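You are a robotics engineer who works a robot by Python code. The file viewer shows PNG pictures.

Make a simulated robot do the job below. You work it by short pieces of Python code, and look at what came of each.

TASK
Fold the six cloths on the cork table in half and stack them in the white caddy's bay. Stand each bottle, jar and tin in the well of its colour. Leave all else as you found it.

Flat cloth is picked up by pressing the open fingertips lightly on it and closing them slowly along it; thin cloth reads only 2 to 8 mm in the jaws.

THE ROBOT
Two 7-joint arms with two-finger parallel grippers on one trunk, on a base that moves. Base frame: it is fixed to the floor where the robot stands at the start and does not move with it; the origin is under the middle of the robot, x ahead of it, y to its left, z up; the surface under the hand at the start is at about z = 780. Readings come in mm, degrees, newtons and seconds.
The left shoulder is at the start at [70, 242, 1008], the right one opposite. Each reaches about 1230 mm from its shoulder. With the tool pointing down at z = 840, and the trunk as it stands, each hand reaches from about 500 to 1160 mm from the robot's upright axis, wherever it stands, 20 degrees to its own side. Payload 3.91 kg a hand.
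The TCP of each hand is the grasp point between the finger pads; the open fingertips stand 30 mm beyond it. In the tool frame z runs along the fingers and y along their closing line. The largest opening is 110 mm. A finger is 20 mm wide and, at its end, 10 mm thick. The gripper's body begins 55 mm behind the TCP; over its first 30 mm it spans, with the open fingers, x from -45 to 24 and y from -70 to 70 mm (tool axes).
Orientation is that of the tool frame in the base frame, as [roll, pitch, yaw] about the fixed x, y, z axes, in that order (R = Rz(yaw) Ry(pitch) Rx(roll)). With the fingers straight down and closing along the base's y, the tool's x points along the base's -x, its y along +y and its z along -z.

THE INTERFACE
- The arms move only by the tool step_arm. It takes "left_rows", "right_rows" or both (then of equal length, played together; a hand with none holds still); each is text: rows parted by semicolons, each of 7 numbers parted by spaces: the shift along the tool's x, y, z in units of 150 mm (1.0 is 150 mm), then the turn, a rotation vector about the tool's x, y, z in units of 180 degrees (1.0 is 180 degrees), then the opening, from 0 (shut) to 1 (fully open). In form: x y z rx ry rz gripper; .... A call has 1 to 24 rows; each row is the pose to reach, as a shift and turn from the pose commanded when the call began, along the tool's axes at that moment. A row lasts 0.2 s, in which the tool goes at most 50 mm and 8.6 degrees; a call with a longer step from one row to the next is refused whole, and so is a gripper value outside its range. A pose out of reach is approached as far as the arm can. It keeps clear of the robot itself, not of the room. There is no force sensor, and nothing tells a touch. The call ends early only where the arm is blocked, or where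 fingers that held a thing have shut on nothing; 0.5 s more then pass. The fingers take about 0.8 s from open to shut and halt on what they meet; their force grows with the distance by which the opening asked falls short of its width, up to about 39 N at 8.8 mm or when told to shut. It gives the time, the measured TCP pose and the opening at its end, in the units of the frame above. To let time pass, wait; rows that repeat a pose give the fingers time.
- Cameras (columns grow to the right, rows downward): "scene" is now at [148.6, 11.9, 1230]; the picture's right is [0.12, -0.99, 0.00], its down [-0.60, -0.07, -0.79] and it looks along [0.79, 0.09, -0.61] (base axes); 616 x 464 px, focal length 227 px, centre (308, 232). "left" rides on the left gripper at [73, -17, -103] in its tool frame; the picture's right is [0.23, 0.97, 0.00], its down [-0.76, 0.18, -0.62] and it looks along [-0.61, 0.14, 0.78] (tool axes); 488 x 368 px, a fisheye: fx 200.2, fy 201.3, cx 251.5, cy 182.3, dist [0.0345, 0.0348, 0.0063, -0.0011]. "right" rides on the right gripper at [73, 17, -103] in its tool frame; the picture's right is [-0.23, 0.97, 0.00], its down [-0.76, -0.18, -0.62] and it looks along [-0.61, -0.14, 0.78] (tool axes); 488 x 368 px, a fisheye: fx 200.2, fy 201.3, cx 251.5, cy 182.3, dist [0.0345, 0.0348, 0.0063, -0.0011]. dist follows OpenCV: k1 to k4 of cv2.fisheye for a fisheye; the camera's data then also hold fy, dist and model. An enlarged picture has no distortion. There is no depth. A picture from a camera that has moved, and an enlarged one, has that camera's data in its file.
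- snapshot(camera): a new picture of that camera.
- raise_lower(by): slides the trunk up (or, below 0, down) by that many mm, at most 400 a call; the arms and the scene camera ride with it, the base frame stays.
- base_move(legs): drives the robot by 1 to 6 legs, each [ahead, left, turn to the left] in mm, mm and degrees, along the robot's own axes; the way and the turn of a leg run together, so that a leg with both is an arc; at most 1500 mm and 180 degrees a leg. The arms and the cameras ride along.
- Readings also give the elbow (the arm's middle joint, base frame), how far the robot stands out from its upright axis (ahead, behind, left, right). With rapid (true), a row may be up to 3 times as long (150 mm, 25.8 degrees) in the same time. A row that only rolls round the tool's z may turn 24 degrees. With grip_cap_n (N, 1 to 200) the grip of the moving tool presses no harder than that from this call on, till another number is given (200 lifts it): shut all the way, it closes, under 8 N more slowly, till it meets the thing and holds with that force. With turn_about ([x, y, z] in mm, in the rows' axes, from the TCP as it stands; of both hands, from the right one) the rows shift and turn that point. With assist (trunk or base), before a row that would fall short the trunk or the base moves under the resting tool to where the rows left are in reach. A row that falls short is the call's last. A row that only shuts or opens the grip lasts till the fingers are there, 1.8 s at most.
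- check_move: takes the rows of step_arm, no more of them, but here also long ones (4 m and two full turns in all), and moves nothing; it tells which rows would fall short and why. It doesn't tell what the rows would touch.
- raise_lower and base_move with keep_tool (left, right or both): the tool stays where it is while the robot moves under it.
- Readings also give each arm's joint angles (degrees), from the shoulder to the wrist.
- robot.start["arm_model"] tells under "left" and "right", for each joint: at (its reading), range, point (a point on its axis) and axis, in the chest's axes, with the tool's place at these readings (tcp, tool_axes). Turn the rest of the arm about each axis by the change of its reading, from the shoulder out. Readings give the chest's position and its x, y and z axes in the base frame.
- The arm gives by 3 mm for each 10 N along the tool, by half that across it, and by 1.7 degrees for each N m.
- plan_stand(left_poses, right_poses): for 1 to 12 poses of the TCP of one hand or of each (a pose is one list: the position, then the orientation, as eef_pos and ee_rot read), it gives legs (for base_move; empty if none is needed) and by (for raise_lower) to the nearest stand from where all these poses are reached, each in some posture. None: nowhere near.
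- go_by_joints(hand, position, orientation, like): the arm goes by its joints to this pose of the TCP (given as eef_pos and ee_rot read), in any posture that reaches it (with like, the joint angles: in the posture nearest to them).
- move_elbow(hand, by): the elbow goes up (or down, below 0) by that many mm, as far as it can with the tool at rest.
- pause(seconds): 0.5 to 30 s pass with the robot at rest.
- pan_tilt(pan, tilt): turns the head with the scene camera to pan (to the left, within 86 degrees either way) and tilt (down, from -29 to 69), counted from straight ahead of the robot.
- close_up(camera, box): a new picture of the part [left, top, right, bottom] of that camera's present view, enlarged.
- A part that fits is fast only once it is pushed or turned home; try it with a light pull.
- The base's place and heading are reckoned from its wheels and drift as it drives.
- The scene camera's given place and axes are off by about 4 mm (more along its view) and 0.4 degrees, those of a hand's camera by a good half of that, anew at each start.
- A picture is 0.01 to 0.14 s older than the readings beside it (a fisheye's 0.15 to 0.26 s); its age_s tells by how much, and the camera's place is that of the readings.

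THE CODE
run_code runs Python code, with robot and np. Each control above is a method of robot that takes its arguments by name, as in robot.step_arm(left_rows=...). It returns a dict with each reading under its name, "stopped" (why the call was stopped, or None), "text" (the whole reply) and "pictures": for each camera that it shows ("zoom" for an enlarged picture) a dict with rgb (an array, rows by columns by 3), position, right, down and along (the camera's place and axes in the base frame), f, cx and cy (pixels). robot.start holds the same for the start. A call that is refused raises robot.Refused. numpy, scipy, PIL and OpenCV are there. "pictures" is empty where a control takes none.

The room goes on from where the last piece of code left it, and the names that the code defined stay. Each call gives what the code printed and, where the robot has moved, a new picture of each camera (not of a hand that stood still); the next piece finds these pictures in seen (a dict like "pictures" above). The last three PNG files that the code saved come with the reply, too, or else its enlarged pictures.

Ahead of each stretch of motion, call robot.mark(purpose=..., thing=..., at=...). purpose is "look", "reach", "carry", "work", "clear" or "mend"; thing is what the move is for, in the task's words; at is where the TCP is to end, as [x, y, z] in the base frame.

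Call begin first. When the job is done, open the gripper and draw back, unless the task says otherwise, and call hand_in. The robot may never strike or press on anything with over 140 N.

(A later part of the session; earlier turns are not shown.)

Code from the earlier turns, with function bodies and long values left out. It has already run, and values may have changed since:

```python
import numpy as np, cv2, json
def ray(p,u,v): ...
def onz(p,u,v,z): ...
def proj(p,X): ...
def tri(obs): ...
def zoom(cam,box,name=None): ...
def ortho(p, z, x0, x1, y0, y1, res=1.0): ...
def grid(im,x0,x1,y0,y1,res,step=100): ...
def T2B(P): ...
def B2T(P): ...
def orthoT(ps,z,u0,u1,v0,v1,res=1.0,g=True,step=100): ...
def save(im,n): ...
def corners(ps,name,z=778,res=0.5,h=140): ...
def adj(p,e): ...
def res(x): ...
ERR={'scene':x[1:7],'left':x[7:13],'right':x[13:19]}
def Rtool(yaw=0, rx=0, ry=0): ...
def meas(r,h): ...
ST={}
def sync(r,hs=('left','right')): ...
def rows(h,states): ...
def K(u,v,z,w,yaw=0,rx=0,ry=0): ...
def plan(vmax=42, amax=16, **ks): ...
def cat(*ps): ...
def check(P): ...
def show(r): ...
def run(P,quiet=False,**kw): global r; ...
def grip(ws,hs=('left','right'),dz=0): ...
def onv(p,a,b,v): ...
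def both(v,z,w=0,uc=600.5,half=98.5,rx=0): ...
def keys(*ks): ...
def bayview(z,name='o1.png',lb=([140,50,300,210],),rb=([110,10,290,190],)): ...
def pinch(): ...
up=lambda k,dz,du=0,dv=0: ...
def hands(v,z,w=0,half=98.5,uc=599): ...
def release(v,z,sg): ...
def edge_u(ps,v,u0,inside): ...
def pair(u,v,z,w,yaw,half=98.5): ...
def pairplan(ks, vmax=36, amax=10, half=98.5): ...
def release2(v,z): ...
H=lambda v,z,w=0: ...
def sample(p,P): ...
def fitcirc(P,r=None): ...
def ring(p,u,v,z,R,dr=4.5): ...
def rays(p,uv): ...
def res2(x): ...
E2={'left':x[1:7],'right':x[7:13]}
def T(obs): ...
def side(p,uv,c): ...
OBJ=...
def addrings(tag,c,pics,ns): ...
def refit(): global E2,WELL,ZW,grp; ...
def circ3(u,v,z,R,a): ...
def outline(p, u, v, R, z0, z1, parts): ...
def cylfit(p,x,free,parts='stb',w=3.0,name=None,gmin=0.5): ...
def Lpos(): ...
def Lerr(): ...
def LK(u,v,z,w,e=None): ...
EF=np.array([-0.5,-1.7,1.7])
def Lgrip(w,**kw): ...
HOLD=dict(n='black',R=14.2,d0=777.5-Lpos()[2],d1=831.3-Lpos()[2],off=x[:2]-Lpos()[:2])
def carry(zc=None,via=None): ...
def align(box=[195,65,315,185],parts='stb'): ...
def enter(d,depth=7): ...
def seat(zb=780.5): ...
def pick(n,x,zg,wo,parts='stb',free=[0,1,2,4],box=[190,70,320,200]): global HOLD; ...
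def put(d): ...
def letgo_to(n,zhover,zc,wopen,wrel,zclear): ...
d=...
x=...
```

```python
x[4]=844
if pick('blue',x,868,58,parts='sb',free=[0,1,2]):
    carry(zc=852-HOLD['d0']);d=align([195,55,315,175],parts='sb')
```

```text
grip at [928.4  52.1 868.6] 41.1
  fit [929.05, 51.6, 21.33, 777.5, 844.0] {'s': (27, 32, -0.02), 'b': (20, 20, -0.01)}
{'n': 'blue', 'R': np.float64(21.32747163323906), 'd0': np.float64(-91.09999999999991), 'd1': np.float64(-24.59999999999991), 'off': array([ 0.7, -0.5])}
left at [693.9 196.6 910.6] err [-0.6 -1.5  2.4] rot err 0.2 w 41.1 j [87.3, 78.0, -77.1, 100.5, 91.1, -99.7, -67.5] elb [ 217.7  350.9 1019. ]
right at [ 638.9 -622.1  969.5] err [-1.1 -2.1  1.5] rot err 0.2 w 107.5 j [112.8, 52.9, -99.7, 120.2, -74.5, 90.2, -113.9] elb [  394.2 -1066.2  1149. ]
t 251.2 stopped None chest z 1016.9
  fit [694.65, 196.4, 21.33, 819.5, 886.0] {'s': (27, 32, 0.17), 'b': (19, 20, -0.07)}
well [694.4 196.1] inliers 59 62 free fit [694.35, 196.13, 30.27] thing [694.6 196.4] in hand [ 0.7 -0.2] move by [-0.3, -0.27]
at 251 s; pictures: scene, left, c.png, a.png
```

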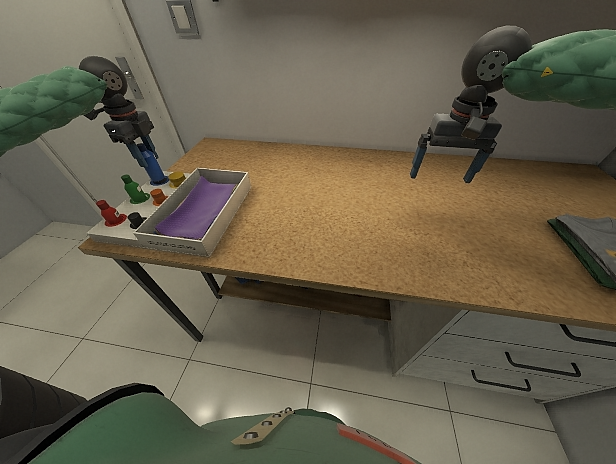

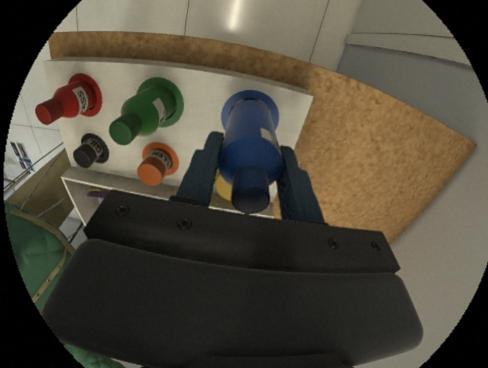

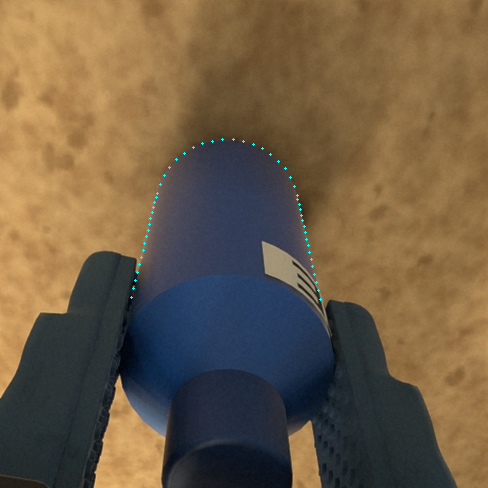

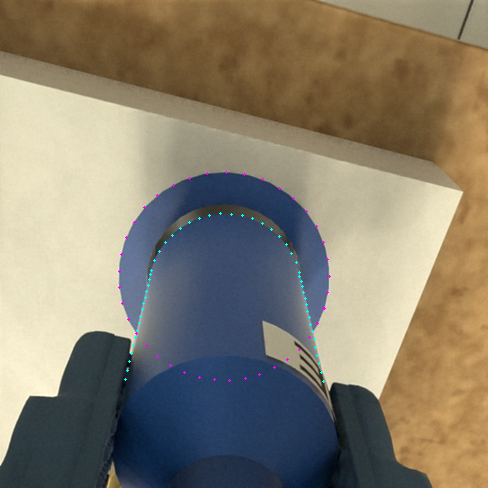

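```python
if put(d):
    robot.mark(purpose='clear',thing='blue bottle',at=T2B([620,90,1040]).tolist())
    Lgrip(56,quiet=True);s0=ST['left']
    P=plan(vmax=36,amax=12,left=[K(s0[0],s0[1],938,60,-90),K(670,165,1005,90,-90),K(620,90,1040,110,-90)])
    t=check(P);print(t)
    if 'every row is in reach' in t: run(P)
    zoom('scene',[80,150,270,270],'a.png');zoom('left',[130,0,380,200],'b.png');zoom('scene',[500,180,616,300],'c.png')
```

```text
at [694.5 196.  897.7] lag [ 0.9 -0.4 -0.2] w 41.1
at [694.5 196.4 874.4] bottom 783.3 lag [0.1 0.4 1. ] w 41.1
every row is in reach
left at [ 619.8   87.8 1042.5] err [-0.2 -2.2  2.5] rot err 0.3 w 110.0 j [97.4, 76.4, -72.8, 112.5, 101.1, -111.7, -51.5] elb [ 229.3  346.2 1047. ]
right at [ 638.9 -622.2  969.5] err [-1.1 -2.2  1.5] rot err 0.2 w 107.5 j [113.1, 52.7, -99.9, 120.1, -74.2, 90.2, -114.0] elb [  394.1 -1065.2  1149. ]
t 256.5 stopped None chest z 1014.5
at 257 s; pictures: scene, left, a.png, b.png, c.png
```

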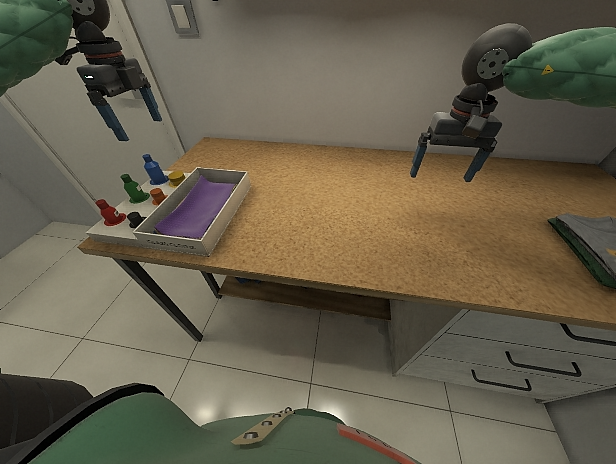

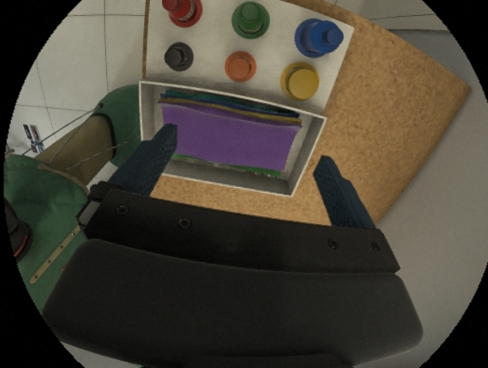

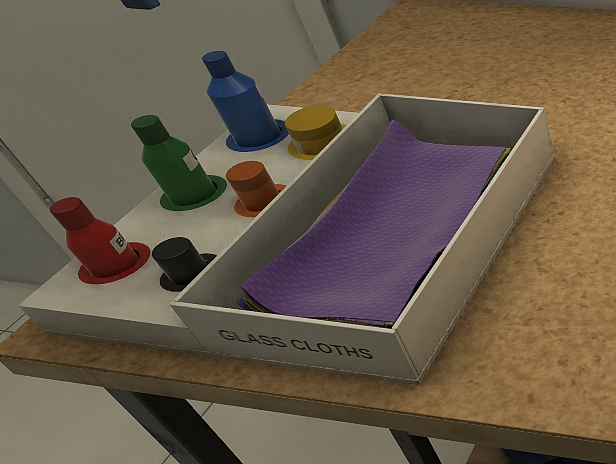

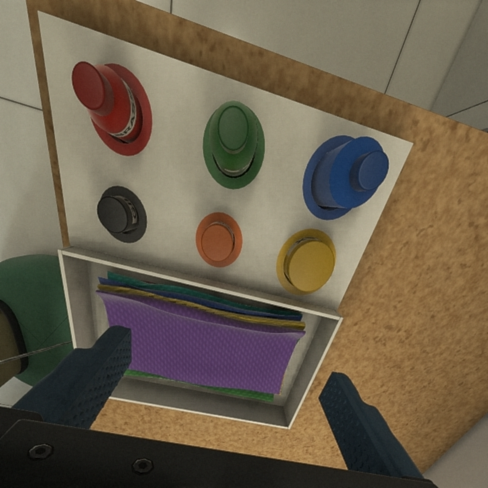

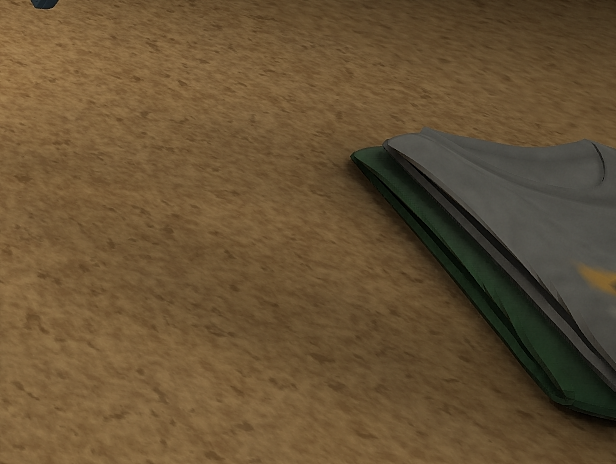

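```python
p=adj(zoom('left',[145,70,325,200],'a.png'),E2['left'])
save(orthoT([p],815,430,770,-120,110,0.45,step=50),'b.png')
```

```text
at 257 s; pictures: a.png, b.png
```

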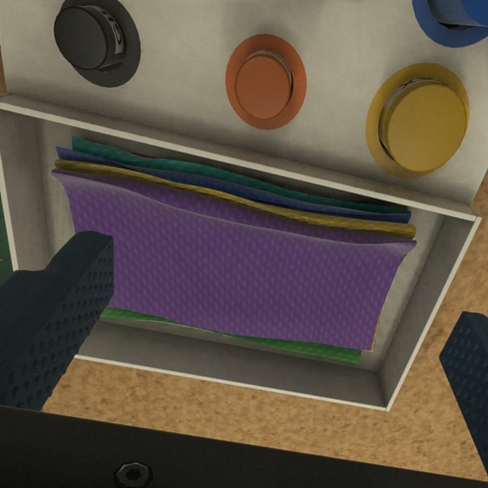

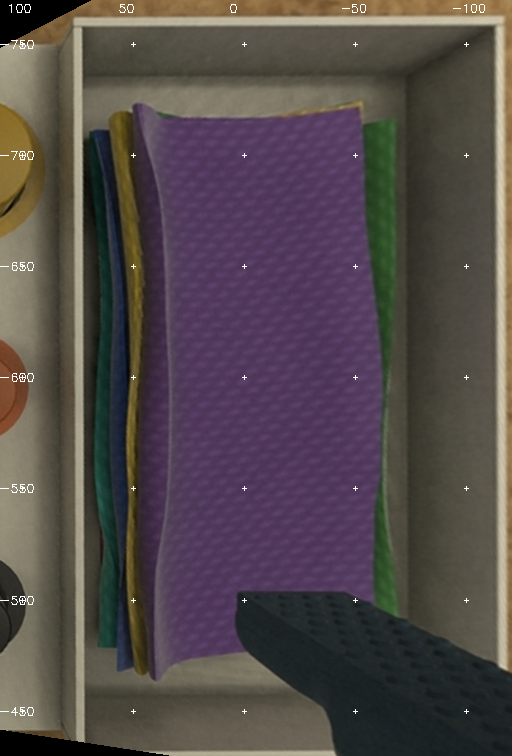

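```python
Zb=adj(zoom('scene',[150,170,240,238],'a.png'),ERR['scene'])
Ol=B2T(p['position'])
for u,v in [(600,33),(650,34),(540,35),(723,49),(465,41)]:
    A=np.array([u,v,815.]);zs=np.array([820,825,830,835,840]);P_=Ol+(A-Ol)*((zs-Ol[2])/(815-Ol[2]))[:,None]
    print(u,P_[:,1].round(1),proj(Zb,T2B(P_)).round().tolist())
    im=Zb['rgb'].copy() if u==600 else im
    for a in proj(Zb,T2B(P_)): cv2.circle(im,(int(a[0]),int(a[1])),2,(0,255,255),-1)
save(im,'a.png')
```

```text
600 [34.9 36.8 38.8 40.7 42.6] [[258.0, 208.0], [249.0, 198.0], [240.0, 188.0], [232.0, 178.0], [223.0, 168.0]]
650 [35.9 37.8 39.7 41.6 43.5] [[314.0, 141.0], [305.0, 132.0], [297.0, 123.0], [288.0, 114.0], [279.0, 105.0]]
540 [36.9 38.8 40.7 42.6 44.5] [[175.0, 298.0], [166.0, 286.0], [158.0, 274.0], [150.0, 262.0], [141.0, 250.0]]
723 [50.7 52.4 54.  55.7 57.4] [[361.0, 52.0], [353.0, 44.0], [344.0, 37.0], [335.0, 29.0], [326.0, 22.0]]
465 [42.8 44.6 46.4 48.2 50. ] [[46.0, 426.0], [38.0, 412.0], [31.0, 398.0], [23.0, 383.0], [16.0, 369.0]]
at 257 s; pictures: a.png
```

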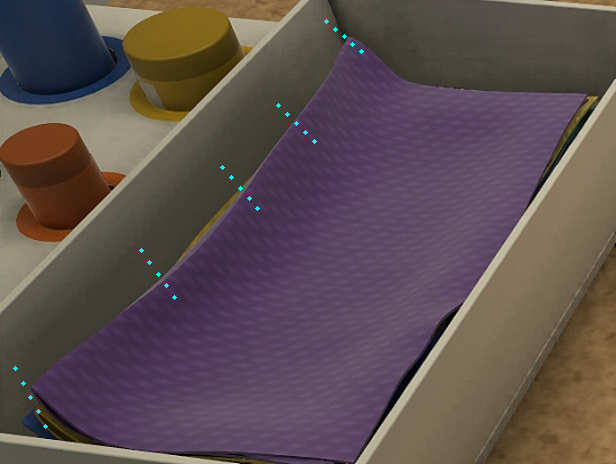

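Request:
hand_in()

```text
Handed in.
```

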